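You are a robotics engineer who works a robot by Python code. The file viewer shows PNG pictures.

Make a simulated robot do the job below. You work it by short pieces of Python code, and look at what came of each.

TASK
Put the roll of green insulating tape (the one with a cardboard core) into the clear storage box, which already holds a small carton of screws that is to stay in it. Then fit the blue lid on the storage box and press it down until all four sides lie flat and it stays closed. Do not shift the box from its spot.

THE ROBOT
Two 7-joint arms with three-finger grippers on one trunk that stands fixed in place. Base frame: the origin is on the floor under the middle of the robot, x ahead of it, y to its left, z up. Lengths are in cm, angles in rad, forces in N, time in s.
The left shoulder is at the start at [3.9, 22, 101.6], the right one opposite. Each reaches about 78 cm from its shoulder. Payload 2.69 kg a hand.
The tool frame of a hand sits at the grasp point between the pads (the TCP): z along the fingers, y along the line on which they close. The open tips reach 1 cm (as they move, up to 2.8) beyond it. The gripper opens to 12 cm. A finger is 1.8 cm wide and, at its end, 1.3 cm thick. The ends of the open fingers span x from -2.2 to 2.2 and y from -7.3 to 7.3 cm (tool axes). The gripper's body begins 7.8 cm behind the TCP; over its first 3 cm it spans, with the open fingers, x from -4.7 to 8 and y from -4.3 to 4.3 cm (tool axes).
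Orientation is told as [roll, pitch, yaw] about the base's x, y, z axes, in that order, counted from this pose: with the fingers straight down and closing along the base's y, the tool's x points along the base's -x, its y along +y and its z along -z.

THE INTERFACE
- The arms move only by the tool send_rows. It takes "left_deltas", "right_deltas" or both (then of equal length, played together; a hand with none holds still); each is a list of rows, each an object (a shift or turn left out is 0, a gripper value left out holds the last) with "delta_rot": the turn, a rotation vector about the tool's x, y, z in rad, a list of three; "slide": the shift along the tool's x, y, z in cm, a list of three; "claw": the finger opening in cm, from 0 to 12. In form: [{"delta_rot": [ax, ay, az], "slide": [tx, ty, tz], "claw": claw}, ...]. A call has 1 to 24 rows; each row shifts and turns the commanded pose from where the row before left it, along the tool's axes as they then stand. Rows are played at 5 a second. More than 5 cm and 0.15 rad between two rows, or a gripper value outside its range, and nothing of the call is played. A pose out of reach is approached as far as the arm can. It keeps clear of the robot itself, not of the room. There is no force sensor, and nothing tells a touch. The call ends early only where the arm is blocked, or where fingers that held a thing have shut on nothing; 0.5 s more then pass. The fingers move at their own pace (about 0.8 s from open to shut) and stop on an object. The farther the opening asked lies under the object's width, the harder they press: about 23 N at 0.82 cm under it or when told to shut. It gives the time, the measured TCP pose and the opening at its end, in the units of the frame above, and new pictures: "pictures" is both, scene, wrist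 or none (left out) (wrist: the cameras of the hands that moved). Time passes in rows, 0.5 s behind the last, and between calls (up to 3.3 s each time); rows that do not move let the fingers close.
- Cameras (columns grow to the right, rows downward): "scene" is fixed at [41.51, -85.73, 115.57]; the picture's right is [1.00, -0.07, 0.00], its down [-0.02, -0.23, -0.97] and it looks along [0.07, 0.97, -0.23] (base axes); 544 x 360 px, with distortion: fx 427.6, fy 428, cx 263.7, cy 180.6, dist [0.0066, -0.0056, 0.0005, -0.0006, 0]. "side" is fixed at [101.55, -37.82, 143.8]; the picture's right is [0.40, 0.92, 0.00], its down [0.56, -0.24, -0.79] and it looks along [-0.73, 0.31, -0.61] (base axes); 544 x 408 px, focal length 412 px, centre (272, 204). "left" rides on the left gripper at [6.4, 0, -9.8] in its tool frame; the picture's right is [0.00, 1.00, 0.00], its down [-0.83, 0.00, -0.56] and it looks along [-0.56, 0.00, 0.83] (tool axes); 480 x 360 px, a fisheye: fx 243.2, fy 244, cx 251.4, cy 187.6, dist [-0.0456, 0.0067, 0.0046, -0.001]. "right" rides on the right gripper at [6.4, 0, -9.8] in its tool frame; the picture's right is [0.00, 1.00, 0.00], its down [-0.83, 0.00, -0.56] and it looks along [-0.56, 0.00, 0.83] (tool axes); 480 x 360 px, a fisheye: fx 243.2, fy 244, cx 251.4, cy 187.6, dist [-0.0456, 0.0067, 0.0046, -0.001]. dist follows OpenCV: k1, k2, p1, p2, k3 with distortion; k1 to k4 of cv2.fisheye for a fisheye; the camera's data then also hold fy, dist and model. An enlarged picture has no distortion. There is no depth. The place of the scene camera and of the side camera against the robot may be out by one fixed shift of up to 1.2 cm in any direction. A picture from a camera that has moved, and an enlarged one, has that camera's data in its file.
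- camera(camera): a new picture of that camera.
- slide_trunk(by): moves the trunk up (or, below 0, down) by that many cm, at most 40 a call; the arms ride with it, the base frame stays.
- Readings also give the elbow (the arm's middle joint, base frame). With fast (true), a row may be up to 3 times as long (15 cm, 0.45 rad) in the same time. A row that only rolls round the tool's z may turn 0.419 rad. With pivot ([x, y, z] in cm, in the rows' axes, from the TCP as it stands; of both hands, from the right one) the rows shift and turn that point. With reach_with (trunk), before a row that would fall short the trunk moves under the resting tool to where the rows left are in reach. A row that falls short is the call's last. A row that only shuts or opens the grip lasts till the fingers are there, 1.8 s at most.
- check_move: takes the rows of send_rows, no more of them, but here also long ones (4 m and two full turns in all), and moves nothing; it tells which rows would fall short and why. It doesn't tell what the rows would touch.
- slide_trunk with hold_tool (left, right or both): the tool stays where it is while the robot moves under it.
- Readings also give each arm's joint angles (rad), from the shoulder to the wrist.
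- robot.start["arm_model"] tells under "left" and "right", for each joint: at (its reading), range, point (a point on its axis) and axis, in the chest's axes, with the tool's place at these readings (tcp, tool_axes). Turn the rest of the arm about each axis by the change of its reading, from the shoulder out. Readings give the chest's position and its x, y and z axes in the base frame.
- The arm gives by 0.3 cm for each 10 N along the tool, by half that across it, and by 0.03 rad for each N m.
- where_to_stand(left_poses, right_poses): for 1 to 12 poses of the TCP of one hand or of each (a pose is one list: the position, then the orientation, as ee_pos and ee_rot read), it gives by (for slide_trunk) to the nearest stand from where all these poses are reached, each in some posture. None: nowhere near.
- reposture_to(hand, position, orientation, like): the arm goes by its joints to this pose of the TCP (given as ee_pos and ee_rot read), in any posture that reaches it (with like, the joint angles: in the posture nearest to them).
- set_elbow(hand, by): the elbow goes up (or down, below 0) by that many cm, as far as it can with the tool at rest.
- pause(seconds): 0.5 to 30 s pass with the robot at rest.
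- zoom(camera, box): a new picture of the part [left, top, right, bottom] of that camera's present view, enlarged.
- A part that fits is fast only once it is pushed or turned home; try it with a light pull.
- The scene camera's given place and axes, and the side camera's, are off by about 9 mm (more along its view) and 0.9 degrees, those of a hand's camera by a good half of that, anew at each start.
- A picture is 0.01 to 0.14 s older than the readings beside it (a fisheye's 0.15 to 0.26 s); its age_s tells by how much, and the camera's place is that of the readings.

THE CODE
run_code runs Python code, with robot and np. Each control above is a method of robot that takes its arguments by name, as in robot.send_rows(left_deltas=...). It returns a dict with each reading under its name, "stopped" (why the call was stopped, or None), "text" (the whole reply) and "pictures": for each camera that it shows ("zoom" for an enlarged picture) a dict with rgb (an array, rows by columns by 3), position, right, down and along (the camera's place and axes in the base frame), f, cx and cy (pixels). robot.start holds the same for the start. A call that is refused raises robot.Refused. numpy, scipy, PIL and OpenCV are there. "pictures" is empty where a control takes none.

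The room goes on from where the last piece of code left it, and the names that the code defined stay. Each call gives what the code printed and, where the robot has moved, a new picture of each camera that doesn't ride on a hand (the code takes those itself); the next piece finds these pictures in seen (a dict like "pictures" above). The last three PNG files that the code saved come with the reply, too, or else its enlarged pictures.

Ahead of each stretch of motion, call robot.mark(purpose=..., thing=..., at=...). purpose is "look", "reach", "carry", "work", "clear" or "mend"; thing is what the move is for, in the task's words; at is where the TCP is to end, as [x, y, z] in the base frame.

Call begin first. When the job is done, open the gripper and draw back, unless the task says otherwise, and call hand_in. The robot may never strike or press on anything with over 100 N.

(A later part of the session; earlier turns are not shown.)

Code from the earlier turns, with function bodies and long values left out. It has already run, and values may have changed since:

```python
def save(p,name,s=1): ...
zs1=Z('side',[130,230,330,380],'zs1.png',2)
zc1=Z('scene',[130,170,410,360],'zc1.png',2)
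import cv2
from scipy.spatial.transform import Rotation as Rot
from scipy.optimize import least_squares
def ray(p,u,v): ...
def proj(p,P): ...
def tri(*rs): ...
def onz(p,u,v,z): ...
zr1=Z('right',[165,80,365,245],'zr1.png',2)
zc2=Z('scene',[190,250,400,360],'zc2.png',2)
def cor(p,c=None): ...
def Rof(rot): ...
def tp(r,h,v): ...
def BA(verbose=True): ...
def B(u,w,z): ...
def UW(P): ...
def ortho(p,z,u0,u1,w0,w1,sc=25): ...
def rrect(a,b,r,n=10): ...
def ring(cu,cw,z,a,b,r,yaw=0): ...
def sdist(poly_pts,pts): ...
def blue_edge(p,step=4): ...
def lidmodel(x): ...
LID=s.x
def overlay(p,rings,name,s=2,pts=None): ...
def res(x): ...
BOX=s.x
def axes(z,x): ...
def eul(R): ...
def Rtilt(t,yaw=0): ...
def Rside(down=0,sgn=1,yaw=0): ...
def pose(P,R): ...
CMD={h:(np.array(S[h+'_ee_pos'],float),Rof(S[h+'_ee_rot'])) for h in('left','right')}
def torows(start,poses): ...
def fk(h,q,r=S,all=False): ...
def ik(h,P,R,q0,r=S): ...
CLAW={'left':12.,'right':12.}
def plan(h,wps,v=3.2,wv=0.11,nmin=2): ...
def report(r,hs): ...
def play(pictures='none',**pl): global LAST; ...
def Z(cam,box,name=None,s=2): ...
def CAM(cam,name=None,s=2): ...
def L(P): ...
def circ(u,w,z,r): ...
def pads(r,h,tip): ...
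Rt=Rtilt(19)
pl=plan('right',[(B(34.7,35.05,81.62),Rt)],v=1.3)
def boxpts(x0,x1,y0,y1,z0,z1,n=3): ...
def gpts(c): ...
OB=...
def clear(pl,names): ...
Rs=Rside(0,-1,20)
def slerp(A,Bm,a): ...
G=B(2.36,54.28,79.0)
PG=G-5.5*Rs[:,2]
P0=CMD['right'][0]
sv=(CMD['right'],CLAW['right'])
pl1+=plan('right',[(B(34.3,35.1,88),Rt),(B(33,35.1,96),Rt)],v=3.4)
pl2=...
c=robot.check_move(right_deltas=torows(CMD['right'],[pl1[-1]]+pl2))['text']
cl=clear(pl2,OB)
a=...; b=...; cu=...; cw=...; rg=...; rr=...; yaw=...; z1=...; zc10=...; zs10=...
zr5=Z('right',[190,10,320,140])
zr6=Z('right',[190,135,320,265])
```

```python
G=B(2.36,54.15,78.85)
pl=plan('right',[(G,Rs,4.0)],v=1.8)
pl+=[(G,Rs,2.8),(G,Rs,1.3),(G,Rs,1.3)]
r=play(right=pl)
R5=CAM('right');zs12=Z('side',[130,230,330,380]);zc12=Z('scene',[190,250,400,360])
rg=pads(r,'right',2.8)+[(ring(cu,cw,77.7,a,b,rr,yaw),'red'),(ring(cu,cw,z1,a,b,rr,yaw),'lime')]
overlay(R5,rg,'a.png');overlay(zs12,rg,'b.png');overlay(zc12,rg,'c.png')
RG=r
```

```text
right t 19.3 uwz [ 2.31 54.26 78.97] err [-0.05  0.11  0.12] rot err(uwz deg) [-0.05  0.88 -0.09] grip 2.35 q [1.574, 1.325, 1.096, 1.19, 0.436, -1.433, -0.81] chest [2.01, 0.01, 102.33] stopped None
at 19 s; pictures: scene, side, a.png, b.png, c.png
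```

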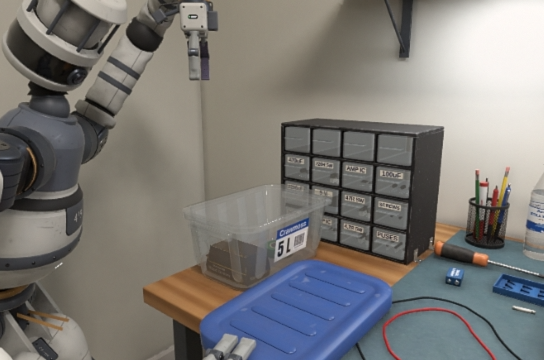

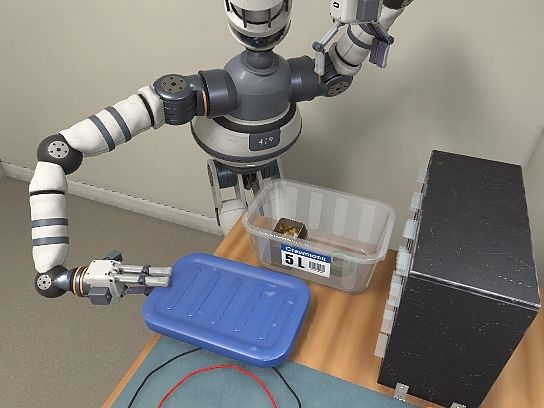

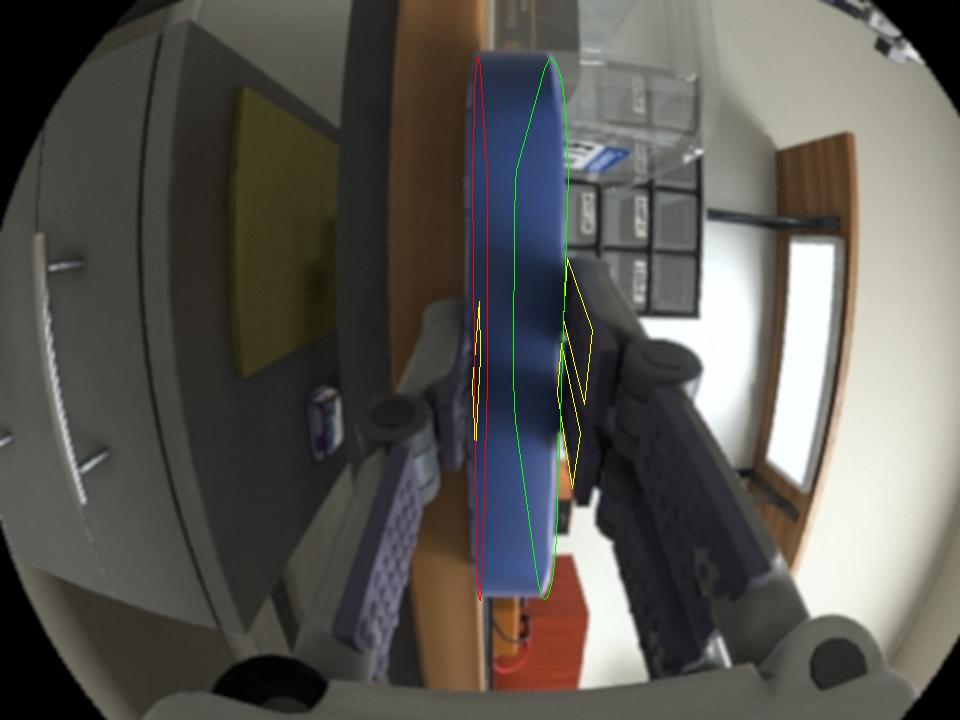

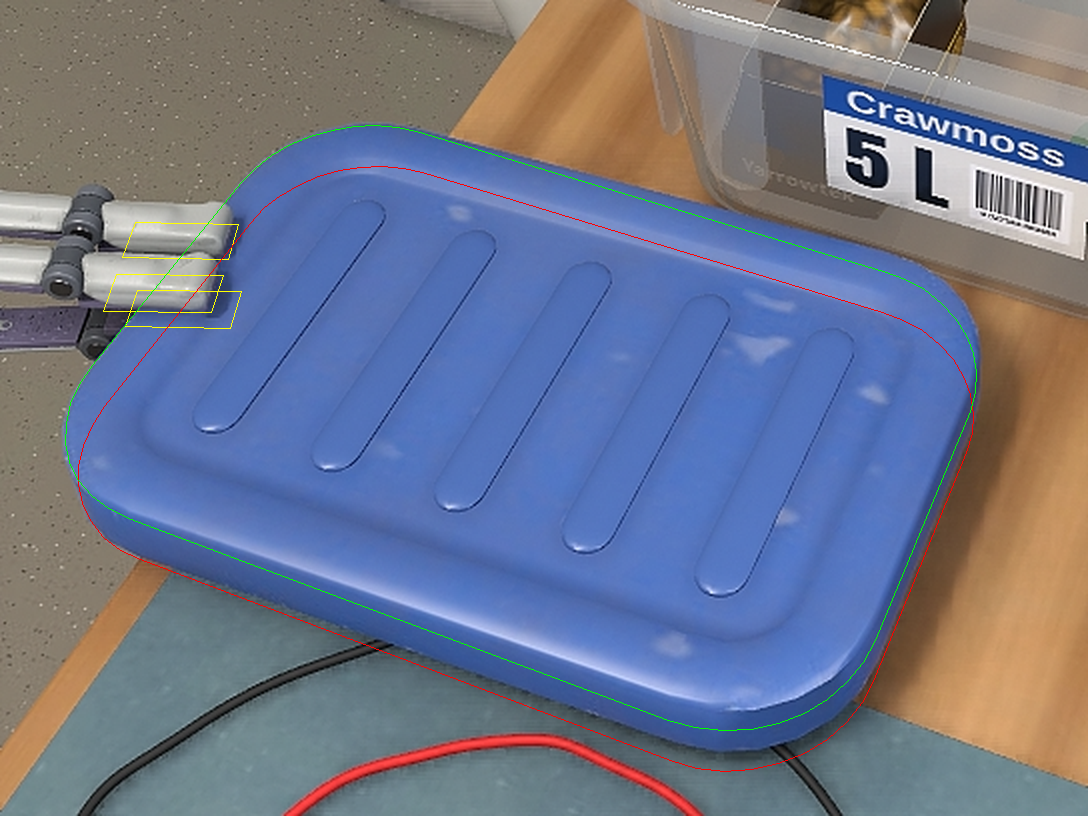

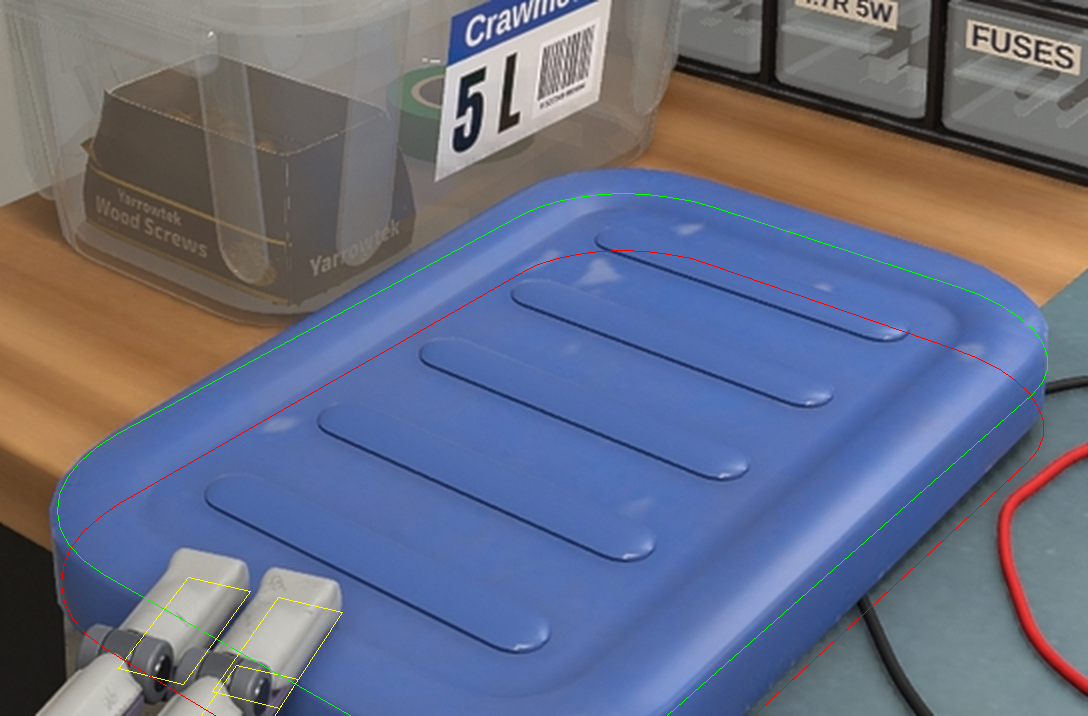

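```python
def blue_edge(p,step=4,th=0.2):
    im=cv2.resize(np.asarray(p['rgb']).astype(np.float32),None,fx=2,fy=2,interpolation=cv2.INTER_CUBIC)
    im=cv2.GaussianBlur(im,(0,0),1.0)
    sc=(im[...,2]-im[...,1])/(im.sum(2)/3+10)
    m=((sc>th)&(im[...,1]>im[...,0]-2)).astype(np.uint8)
    m=cv2.morphologyEx(m,cv2.MORPH_OPEN,np.ones((3,3),np.uint8))
    cs,_=cv2.findContours(m,cv2.RETR_EXTERNAL,cv2.CHAIN_APPROX_NONE);c=max(cs,key=cv2.contourArea)[:,0].astype(float)
    H,W=m.shape;c=c[(c[:,0]>3)&(c[:,0]<W-4)&(c[:,1]>3)&(c[:,1]<H-4)]
    return (c[::step]+0.5)/2
views=[(cor(p),blue_edge(p)) for p in (zs1,zc2,zr1,zc1,zs10,zc10)]
def res(y):
    M=lidmodel(np.r_[y[:7],y[6]+2.3,0.35]);r=[]
    for q,e in views:
        d=(M.mean(0)-q['position'])@q['along'];r.append(sdist(proj(q,M),e)*d/q['f'])
    return np.concatenate(r)
s=least_squares(res,[17.85,54,0,15,10,4.9,77.7],loss='cauchy',f_scale=0.05);LID2=np.r_[s.x,s.x[6]+2.3,.35];print(LID2.round(3),np.median(abs(s.fun)))
LM=lidmodel(np.r_[0,0,0,LID2[3:6],0,2.3,.35])   # origin: centre of the skirt's lower edge
def lidR(x): return Rot.from_rotvec(B(*np.radians(x[3:6]))).as_matrix()
def fitlid(ps,x0):
    vs=[(cor(p),blue_edge(p)) for p in ps]
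    def res(x):
        M=LM@lidR(x).T+B(*x[:3]);r=[]
        for q,e in vs:
            d=(M.mean(0)-q['position'])@q['along'];r.append(sdist(proj(q,M),e)*d/q['f'])
        return np.concatenate(r)
    x=least_squares(res,x0,loss='cauchy',f_scale=0.3,diff_step=None).x
    s=least_squares(res,x,loss='cauchy',f_scale=0.05);x=s.x
    a,b=LID2[3:5]
    print('lid uwz,rot(u,w,z deg)',x.round(2),'res',np.median(abs(s.fun)).round(3))
    print('  skirt foot near,far,-w,+w',[list(UW(B(*x[:3])+lidR(x)@B(*v,0)).tolist()) for v in((-a,0),(a,0),(0,-b),(0,b))])
    return x
def lidrings(x): return [(ring(0,0,0,*LID2[3:6])@lidR(x).T+B(*x[:3]),'red'),(ring(0,0,1.95,*LID2[3:6])@lidR(x).T+B(*x[:3]),'lime')]
boxr=[(ring(BOX[0],BOX[1],BOX[6],*BOX[3:6]),'yellow'),(ring(BOX[0],BOX[1],BOX[7]-.1,*BOX[3:6]),'yellow')]
x=fitlid([zs1,zc2],[17.85,54.08,77.7,0,0,0])
x=fitlid([zs12,zc12],[17.85,54.08,78.2,0,2,0])
pl=plan('right',[(B(2.4,55.2,83),Rs),(B(2.9,56.6,90),Rs),(B(4.5,55,96),Rs),(B(9.5,45,97.5),Rs),(B(13.4,37,96.8),Rs),(B(14.3,35.2,95.3),Rs)],v=2.5)
for p in pl: print(UW(p[0]))
c=robot.check_move(right_deltas=torows(CMD['right'],pl))['text'];print(c)
if 'every row' in c:
    robot.mark(purpose='carry',thing='blue lid',at=L(B(14.4,35.2,93.5)))
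    r=play(right=pl)
    R6=CAM('right');zs13=Z('side',[215,140,425,300]);zc13=Z('scene',[160,140,350,265]);zl13=Z('left',[85,55,305,250])
    x=fitlid([zs13,zc13],[29.8,35.1,94.6,0,2,0]);x=fitlid([zs13,zc13,zl13],x)
    rg=lidrings(x)+boxr
    overlay(R6,rg,'a.png');overlay(zs13,rg,'b.png');overlay(zc13,rg,'c.png')
```

```text
[1.7828e+01 5.4085e+01 2.0000e-03 1.4927e+01 9.9020e+00 4.9390e+00
 7.7960e+01 8.0260e+01 3.5000e-01] 0.025467395473846258
lid uwz,rot(u,w,z deg) [ 1.782e+01  5.408e+01  7.795e+01 -6.000e-02  4.000e-02 -1.700e-01] res 0.02
  skirt foot near,far,-w,+w [[2.9, 54.03, 77.94], [32.75, 54.12, 77.96], [17.85, 44.18, 77.94], [17.8, 63.98, 77.96]]
lid uwz,rot(u,w,z deg) [17.87 54.01 78.3   0.24  2.23  0.17] res 0.034
  skirt foot near,far,-w,+w [[2.95, 54.05, 77.72], [32.78, 53.97, 78.88], [17.84, 44.11, 78.34], [17.9, 63.91, 78.26]]
[ 2.35 54.41 79.8 ]
[ 2.36 54.96 81.95]
[ 2.49 55.53 84.34]
[ 2.71 56.15 86.77]
[ 2.88 56.56 89.17]
[ 3.04 56.46 91.71]
[ 3.68 55.82 94.45]
[ 4.53 54.96 96.02]
[ 5.49 53.56 96.58]
[ 6.58 51.39 97.01]
[ 7.74 48.84 97.32]
[ 8.89 46.28 97.48]
[ 9.99 43.99 97.49]
[11.11 41.71 97.39]
[12.2  39.45 97.19]
[13.23 37.35 96.87]
[14.   35.79 95.94]
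[14.3 35.2 95.3]
every row is in reach
right t 23.5 uwz [14.38 35.31 95.09] err [ 0.08  0.11 -0.21] rot err(uwz deg) [ 0.09 -0.26  0.02] grip 2.32 q [2.079, 1.627, 1.15, 2.379, 0.227, -0.401, -0.466] chest [2.04, 0.0, 102.33] stopped None
lid uwz,rot(u,w,z deg) [29.77 34.97 93.07 -0.23 -3.25  0.76] res 0.03
  skirt foot near,far,-w,+w [[14.87, 35.17, 93.92], [44.67, 34.77, 92.23], [29.64, 25.07, 93.04], [29.9, 44.87, 93.11]]
lid uwz,rot(u,w,z deg) [29.76 34.95 93.07 -0.27 -3.24  0.75] res 0.059
  skirt foot near,far,-w,+w [[14.86, 35.14, 93.91], [44.66, 34.75, 92.22], [29.63, 25.05, 93.02], [29.89, 44.85, 93.11]]
at 24 s; pictures: scene, side, a.png, b.png, c.png
```

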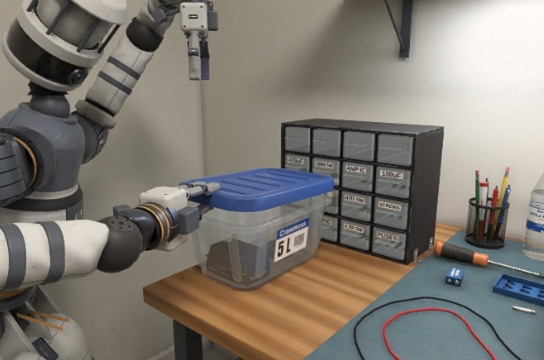

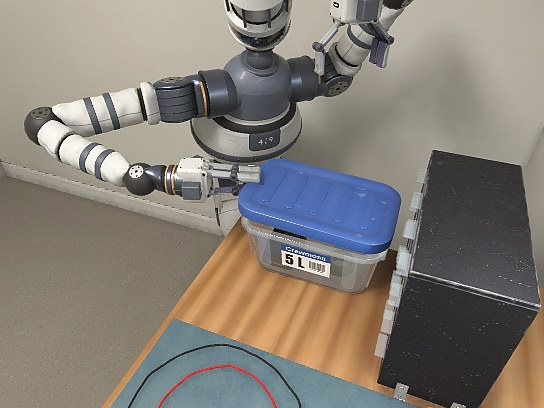

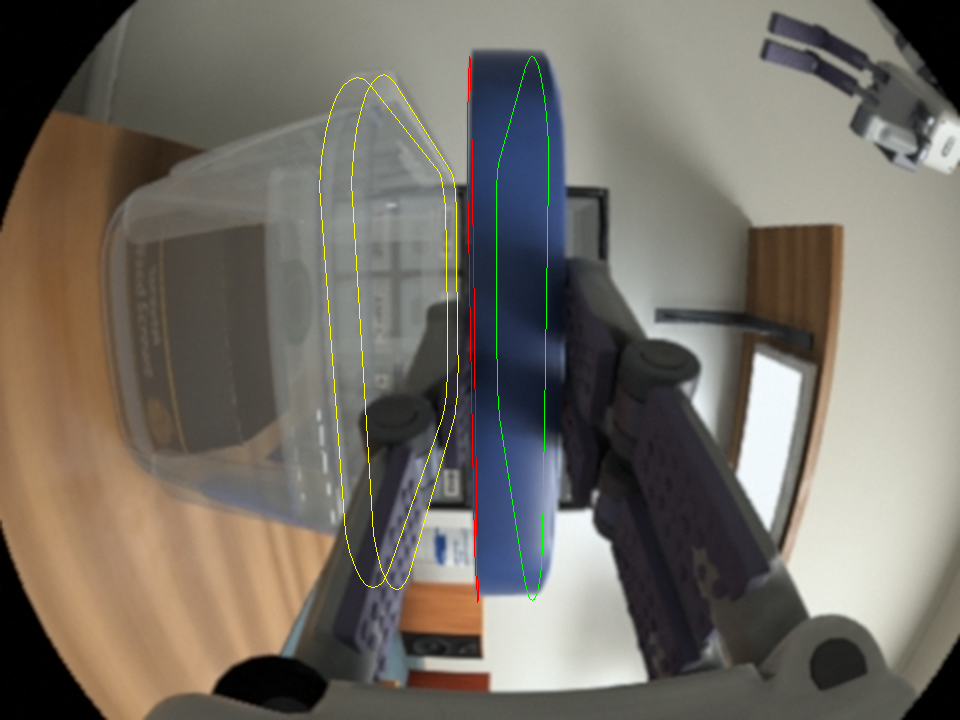

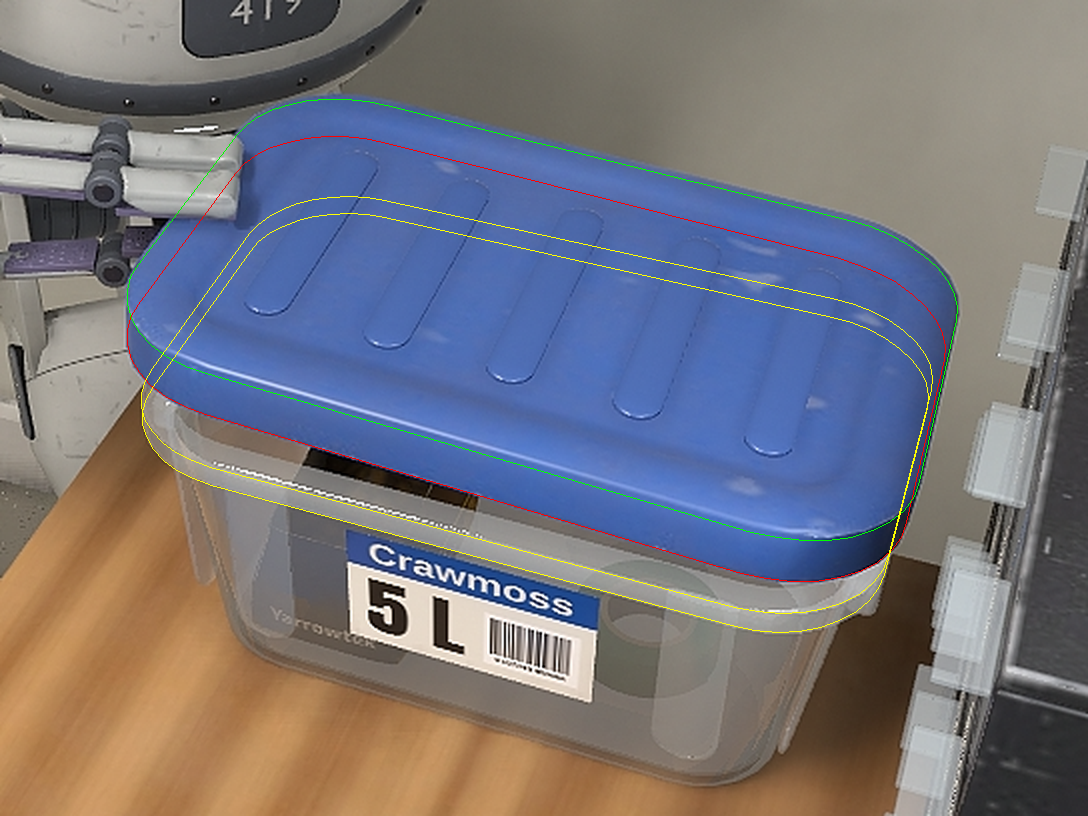

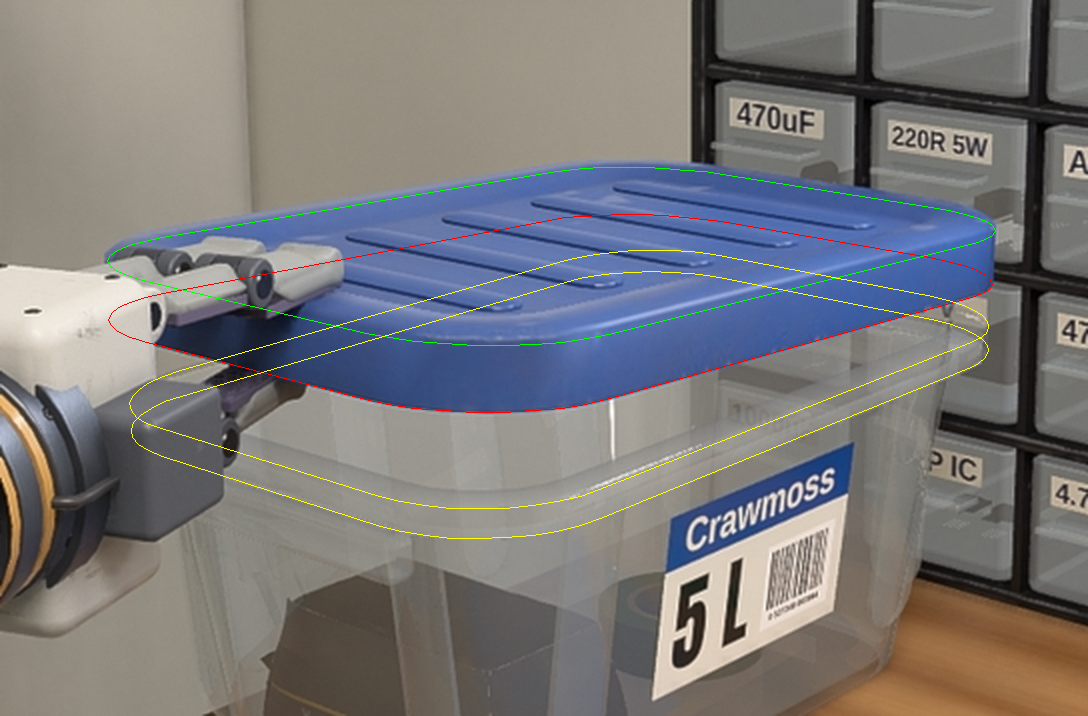

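```python
def adj(base,d,rot,piv):
    P,R=base;Q=Rot.from_rotvec(B(*np.radians(rot))).as_matrix()
    return Q@(P-piv)+piv+B(*d),Q@R
piv=B(14.87,35.17,93.92)
T=adj(CMD['right'],(0.22,-0.11,-0.85),(0.2,0,-0.95),piv)
r=play(right=plan('right',[T],nmin=3))
def looklid(x,cam3=None):
    global Rn,zsn,zcn,zln
    Rn=CAM('right');zsn=Z('side',[225,150,415,295]);zcn=Z('scene',[165,150,345,270]);zln=Z('left',[85,55,305,250])
    x=fitlid([zsn,zcn],x)
    rg=lidrings(x)[:1]+boxr
    overlay(Rn,[],'a.png');overlay(zsn,rg,'b.png');overlay(zcn,rg,'c.png')
    return x
np.set_printoptions(suppress=True)
x=looklid(x-[0,0,.85,0,0,0])
```

```text
right t 25.3 uwz [14.48 35.1  94.41] err [-0.04  0.02 -0.04] rot err(uwz deg) [-0.07  0.03  0.22] grip 2.32 q [2.077, 1.618, 1.11, 2.388, 0.325, -0.387, -0.593] chest [2.04, 0.0, 102.33] stopped None
lid uwz,rot(u,w,z deg) [29.95 34.93 92.52  0.11 -2.79 -0.01] res 0.029
  skirt foot near,far,-w,+w [[15.04, 34.93, 93.25], [44.86, 34.94, 91.79], [29.95, 25.03, 92.54], [29.95, 44.84, 92.5]]
at 25 s; pictures: scene, side, a.png, b.png, c.png
```

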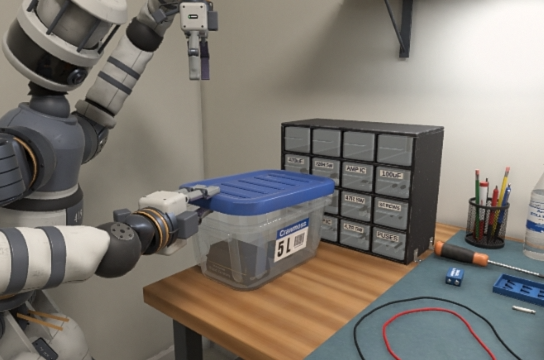

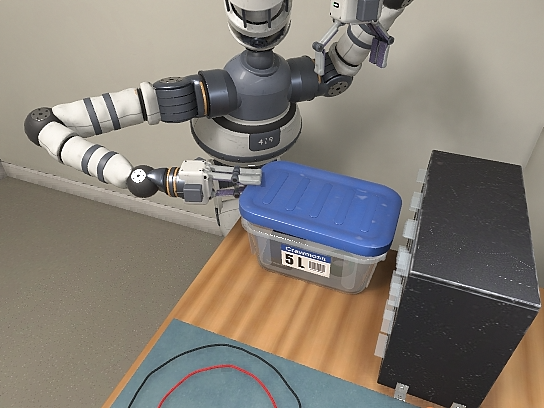

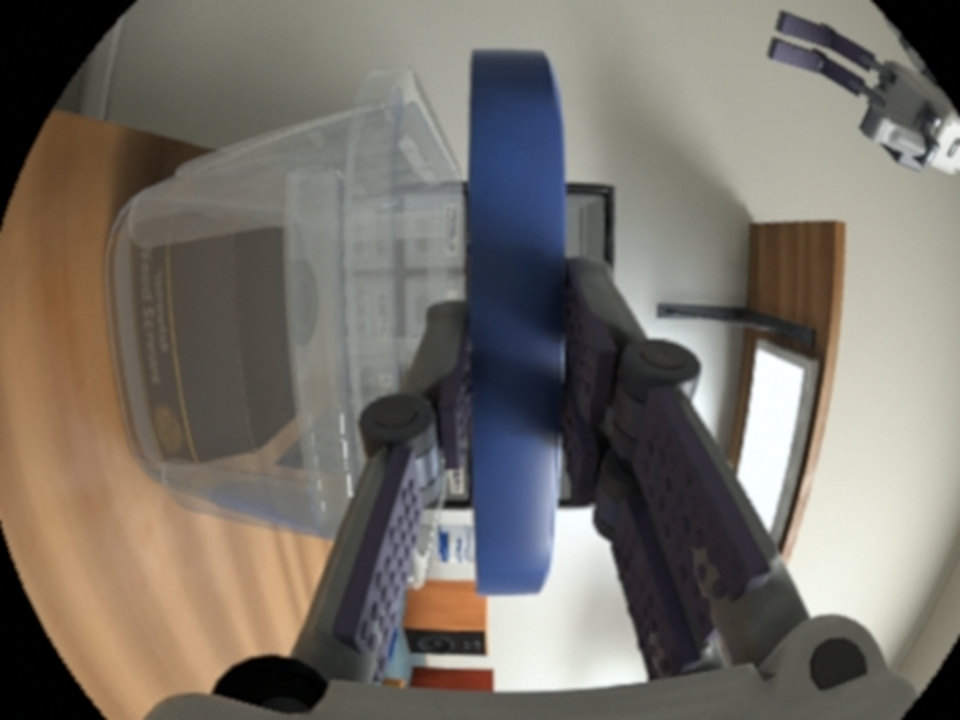

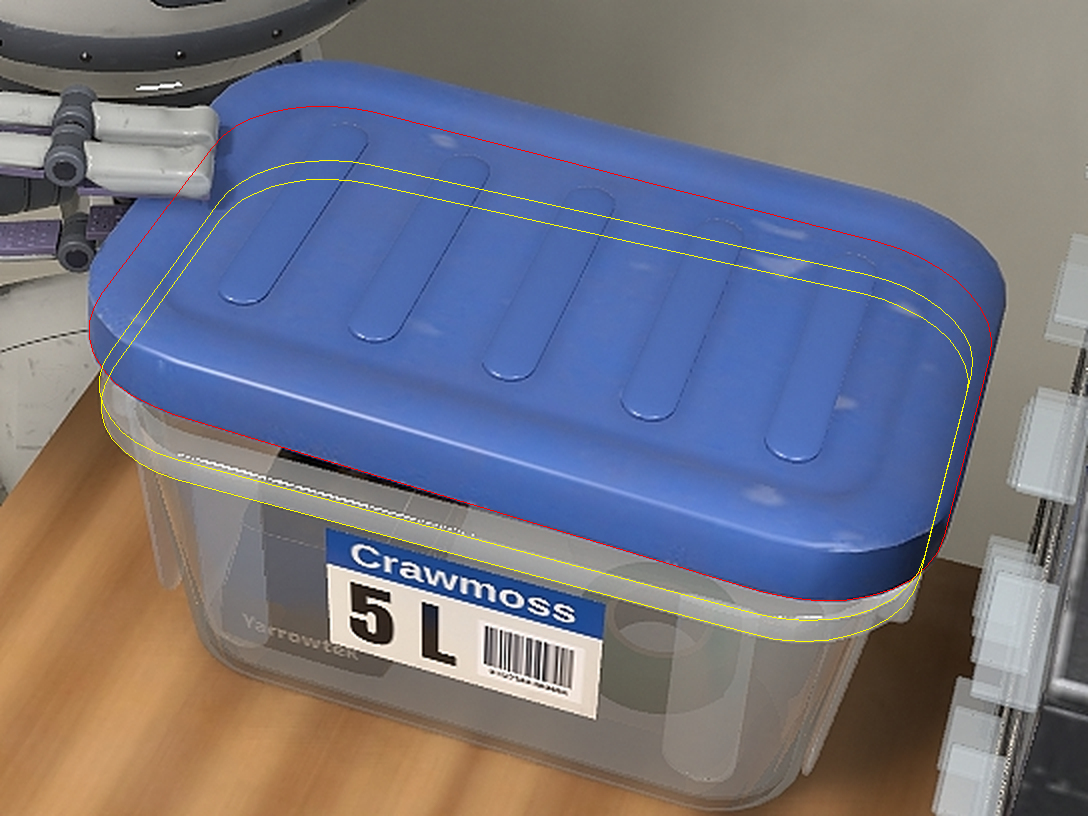

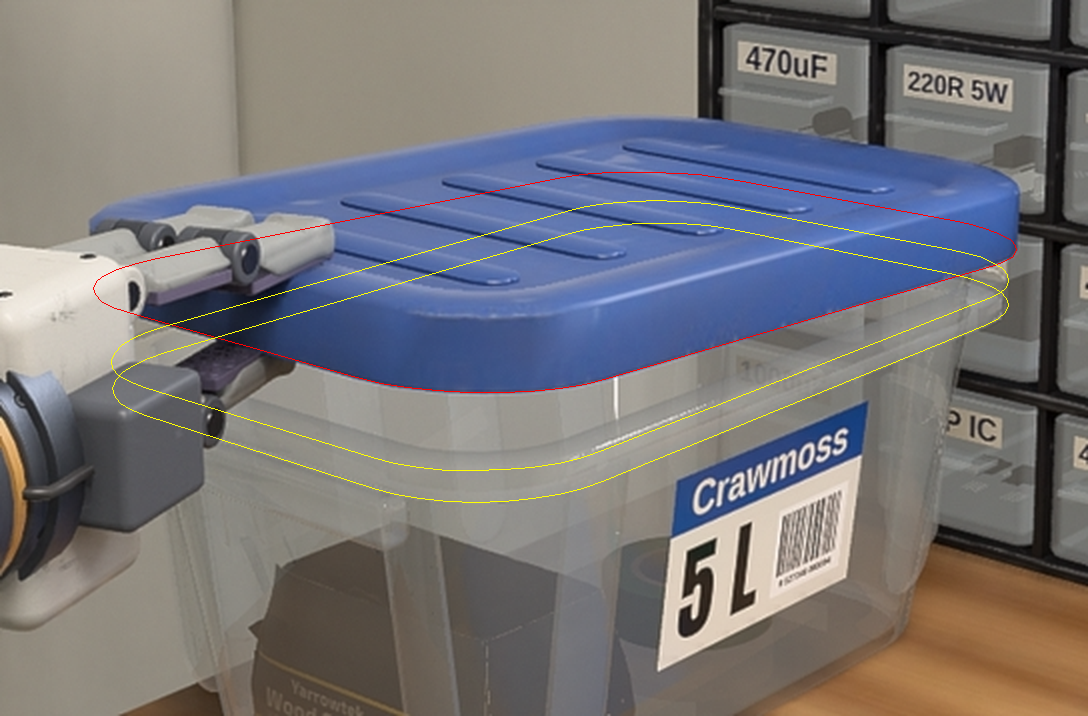

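```python
piv=B(15.04,34.93,93.25)
T1=adj(CMD['right'],(0.08,0.15,-0.3),(0,-0.8,-0.15),piv)
T2=adj(CMD['right'],(0.08,0.15,-0.6),(0,-2.8,-0.15),piv)
r=play(right=plan('right',[T1,T2],v=0.3,wv=0.012,nmin=5))
x=looklid(x+[0,0.15,-1.3,0,-2.8,0])
```

```text
right t 26.7 uwz [14.5  35.32 93.96] err [-0.16  0.09  0.09] rot err(uwz deg) [-0.09  1.01  0.22] grip 2.32 q [2.073, 1.618, 1.127, 2.384, 0.241, -0.367, -0.494] chest [2.04, 0.01, 102.33] stopped None
lid uwz,rot(u,w,z deg) [29.99 35.26 91.8   0.11 -3.89 -0.37] res 0.025
  skirt foot near,far,-w,+w [[15.1, 35.17, 92.81], [44.88, 35.36, 90.79], [30.06, 25.36, 91.82], [29.93, 45.17, 91.78]]
at 27 s; pictures: scene, side, a.png, b.png, c.png
```

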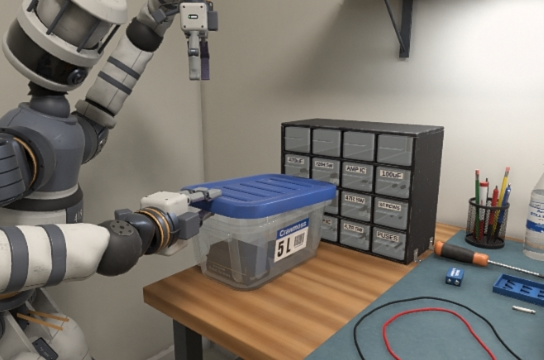

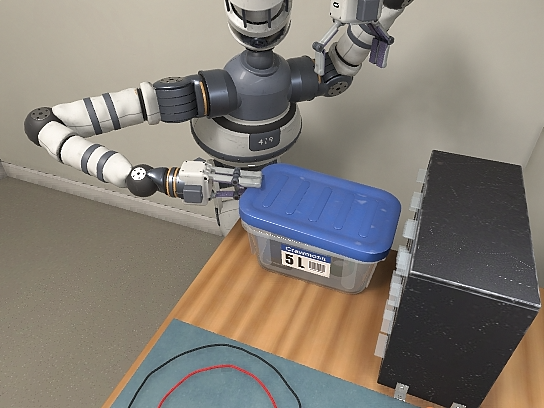

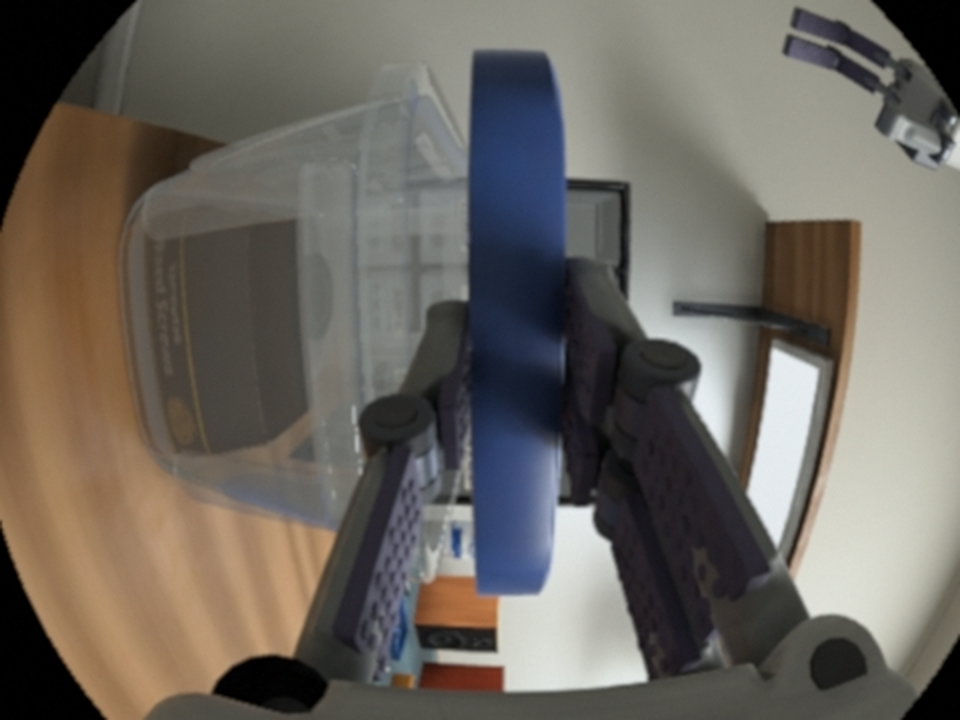

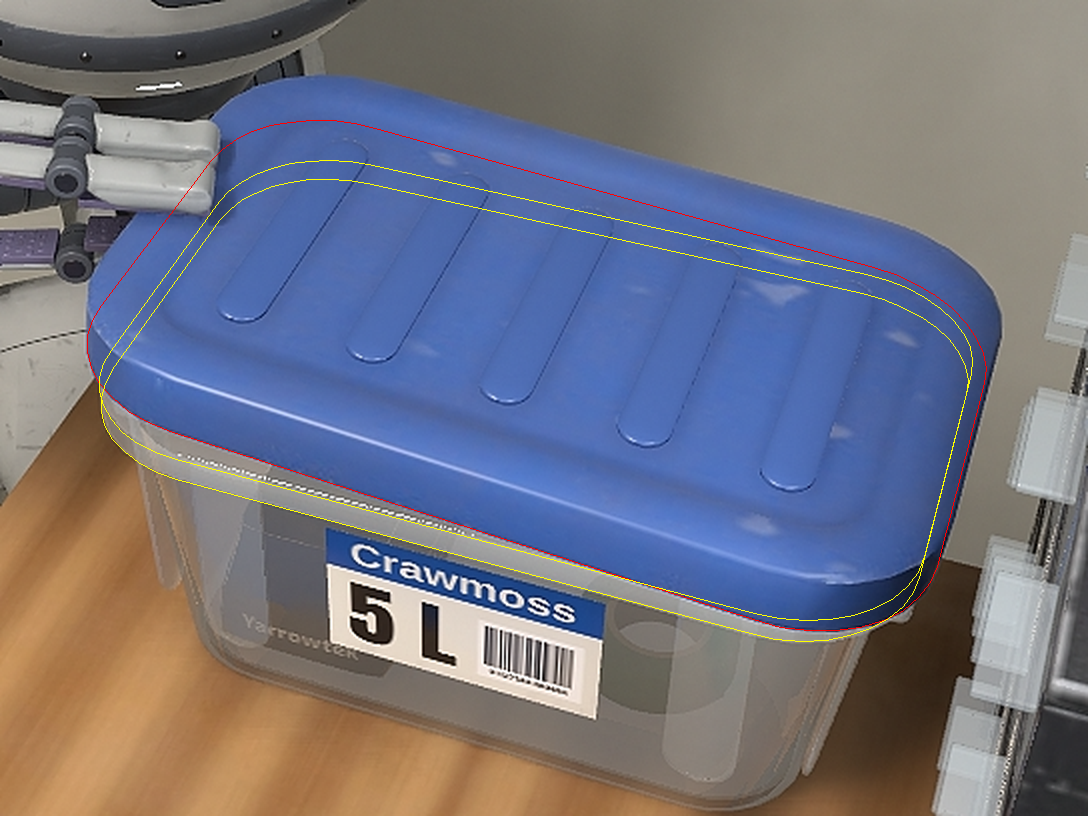

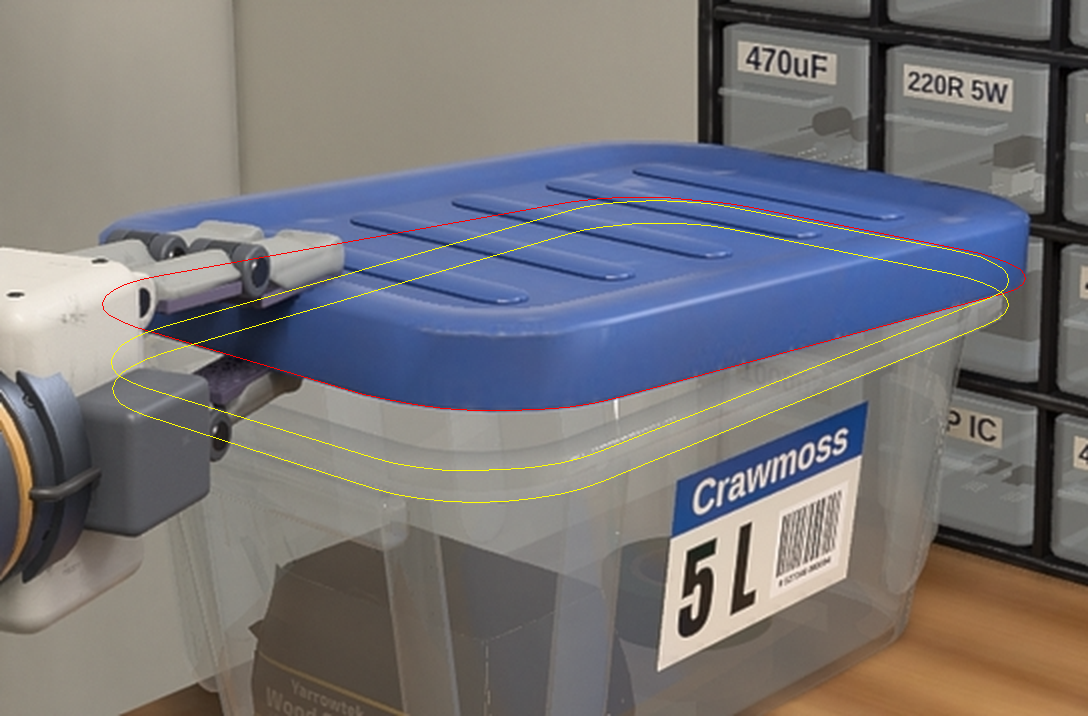

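```python
piv=B(15.1,35.17,92.81)
T=adj(CMD['right'],(0.0,-0.08,-0.12),(0,0,0.42),piv)
r=play(right=plan('right',[T],nmin=3))
x=looklid(x)
overlay(zln,lidrings(x)[:1]+boxr,'a.png')
```

```text
right t 27.5 uwz [14.62 35.31 93.88] err [-0.04  0.15  0.13] rot err(uwz deg) [ 0.24  0.9  -0.09] grip 2.28 q [2.07, 1.614, 1.126, 2.381, 0.239, -0.374, -0.489] chest [2.05, 0.0, 102.33] stopped None
lid uwz,rot(u,w,z deg) [29.99 35.23 91.72  0.36 -3.71 -0.25] res 0.026
  skirt foot near,far,-w,+w [[15.09, 35.17, 92.69], [44.88, 35.29, 90.76], [30.03, 25.33, 91.78], [29.94, 45.13, 91.66]]
at 28 s; pictures: scene, side, b.png, c.png, a.png
```

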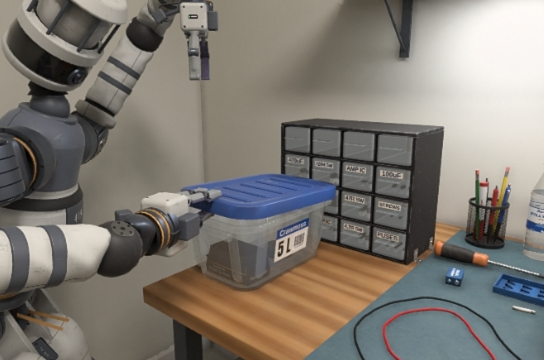

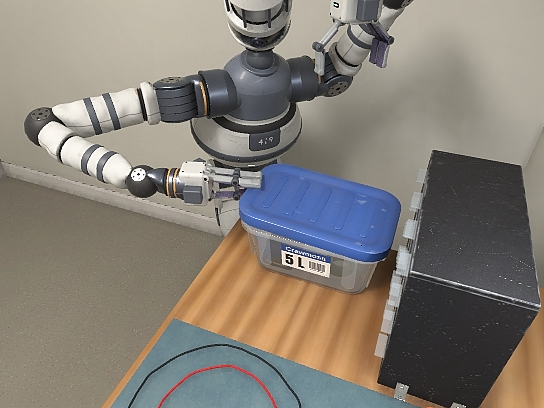

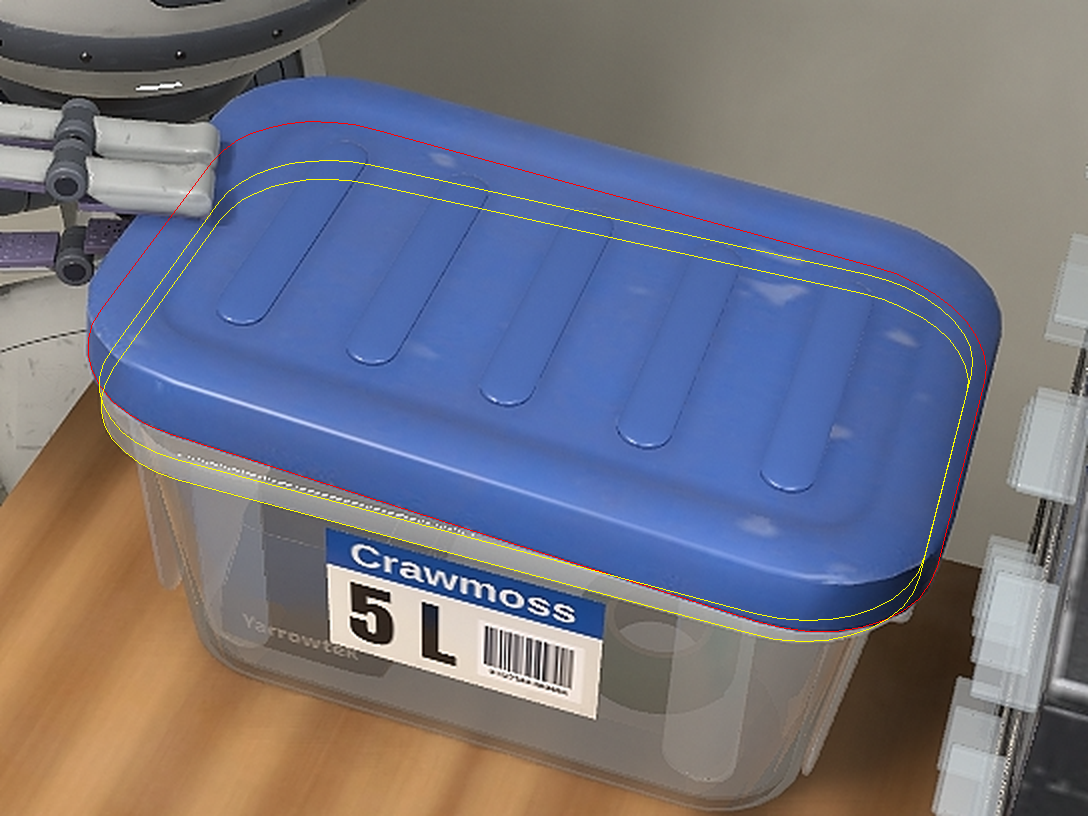

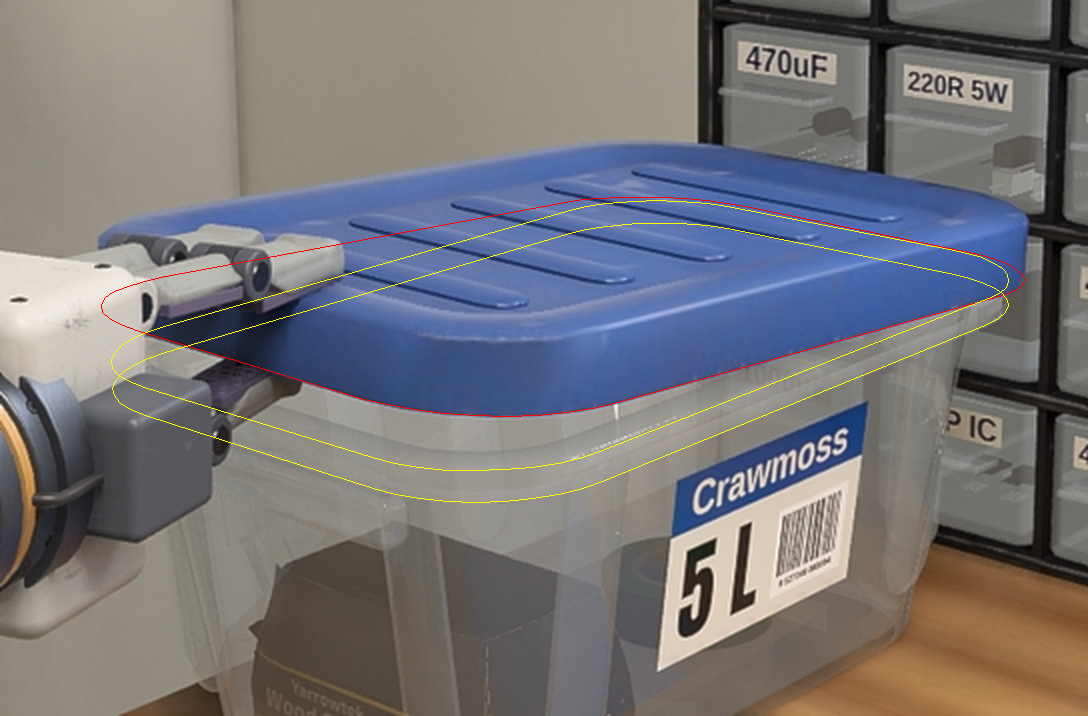

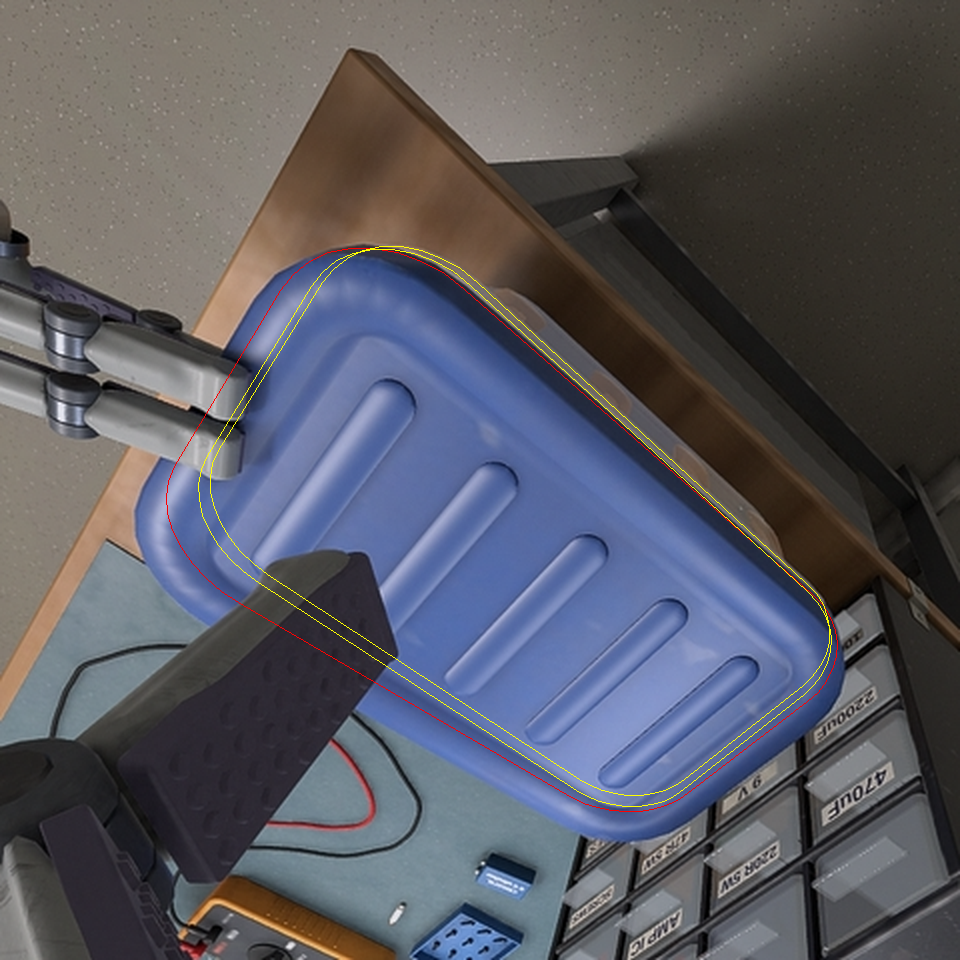

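```python
za=Z('left',[240,140,290,195],'a.png');zb=Z('scene',[295,170,345,215],'b.png');zc=Z('side',[350,215,410,275],'c.png')
```

```text
at 28 s; pictures: a.png, b.png, c.png
```

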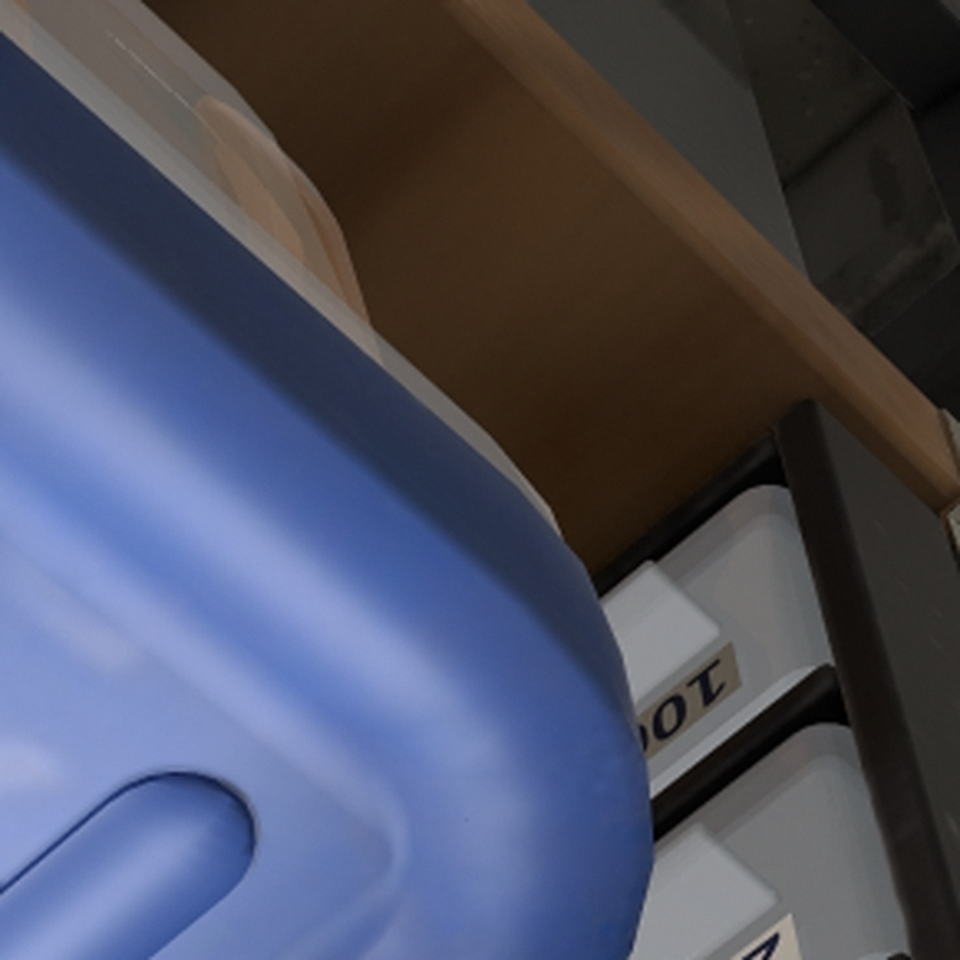

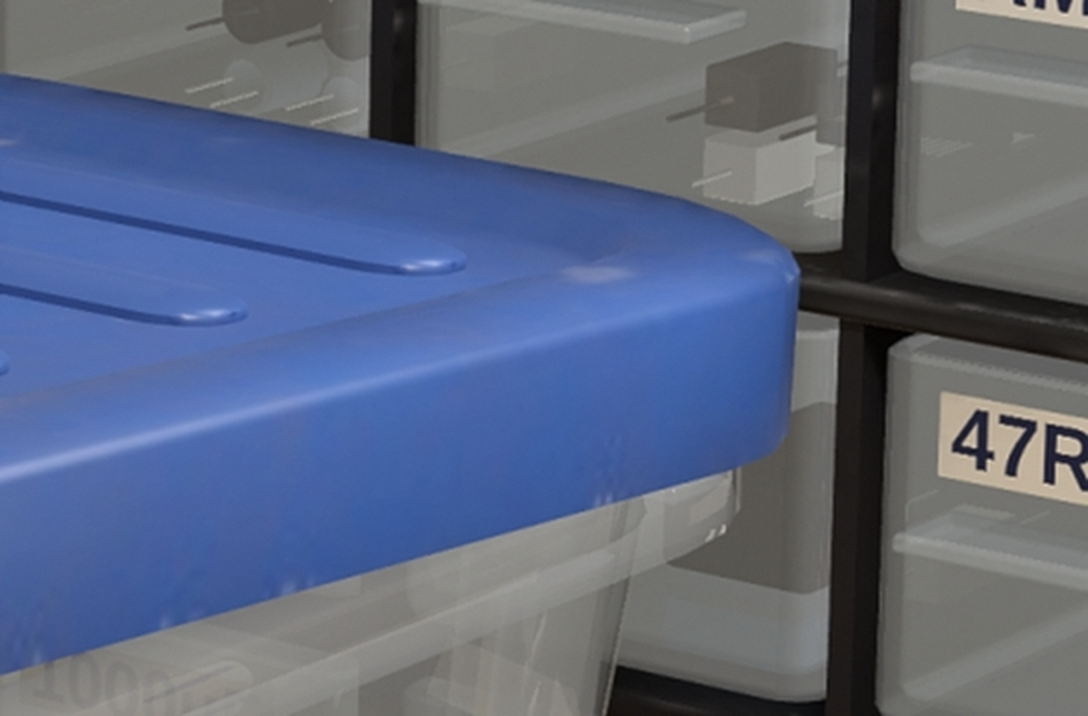

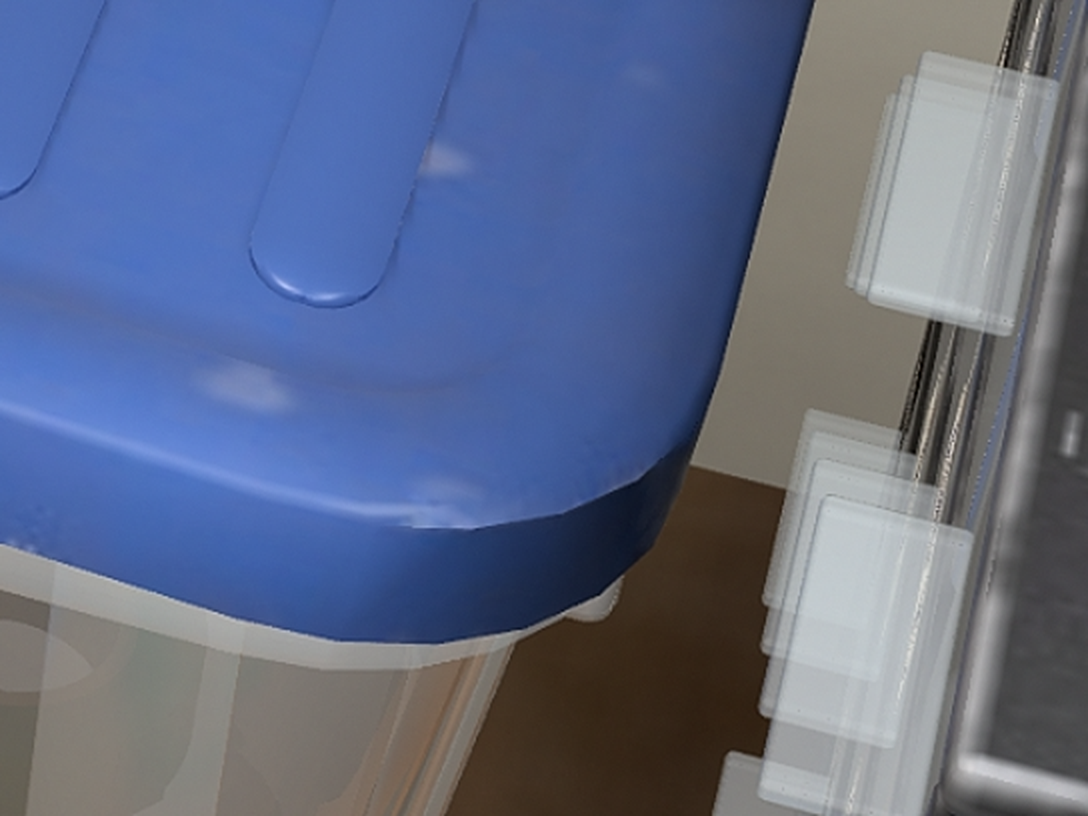

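```python
piv=B(15.1,35.17,92.7)
T=adj(CMD['right'],(-0.07,-0.14,-0.05),(0,0,0.2),piv)
r=play(right=plan('right',[T],nmin=3))
x=looklid(x)
za=Z('left',[240,140,290,195],'a.png');zb=Z('scene',[295,170,345,215],'b.png')
```

```text
right t 28.5 uwz [14.62 35.2  93.74] err [0.03 0.18 0.04] rot err(uwz deg) [-0.1  -0.07 -0.27] grip 2.28 q [2.068, 1.613, 1.134, 2.391, 0.202, -0.353, -0.45] chest [2.05, 0.0, 102.33] stopped None
lid uwz,rot(u,w,z deg) [30.06 35.04 91.25 -0.02 -4.75 -0.48] res 0.029
  skirt foot near,far,-w,+w [[15.18, 34.91, 92.49], [44.93, 35.16, 90.02], [30.14, 25.13, 91.25], [29.97, 44.94, 91.26]]
at 29 s; pictures: scene, side, c.png, a.png, b.png
```

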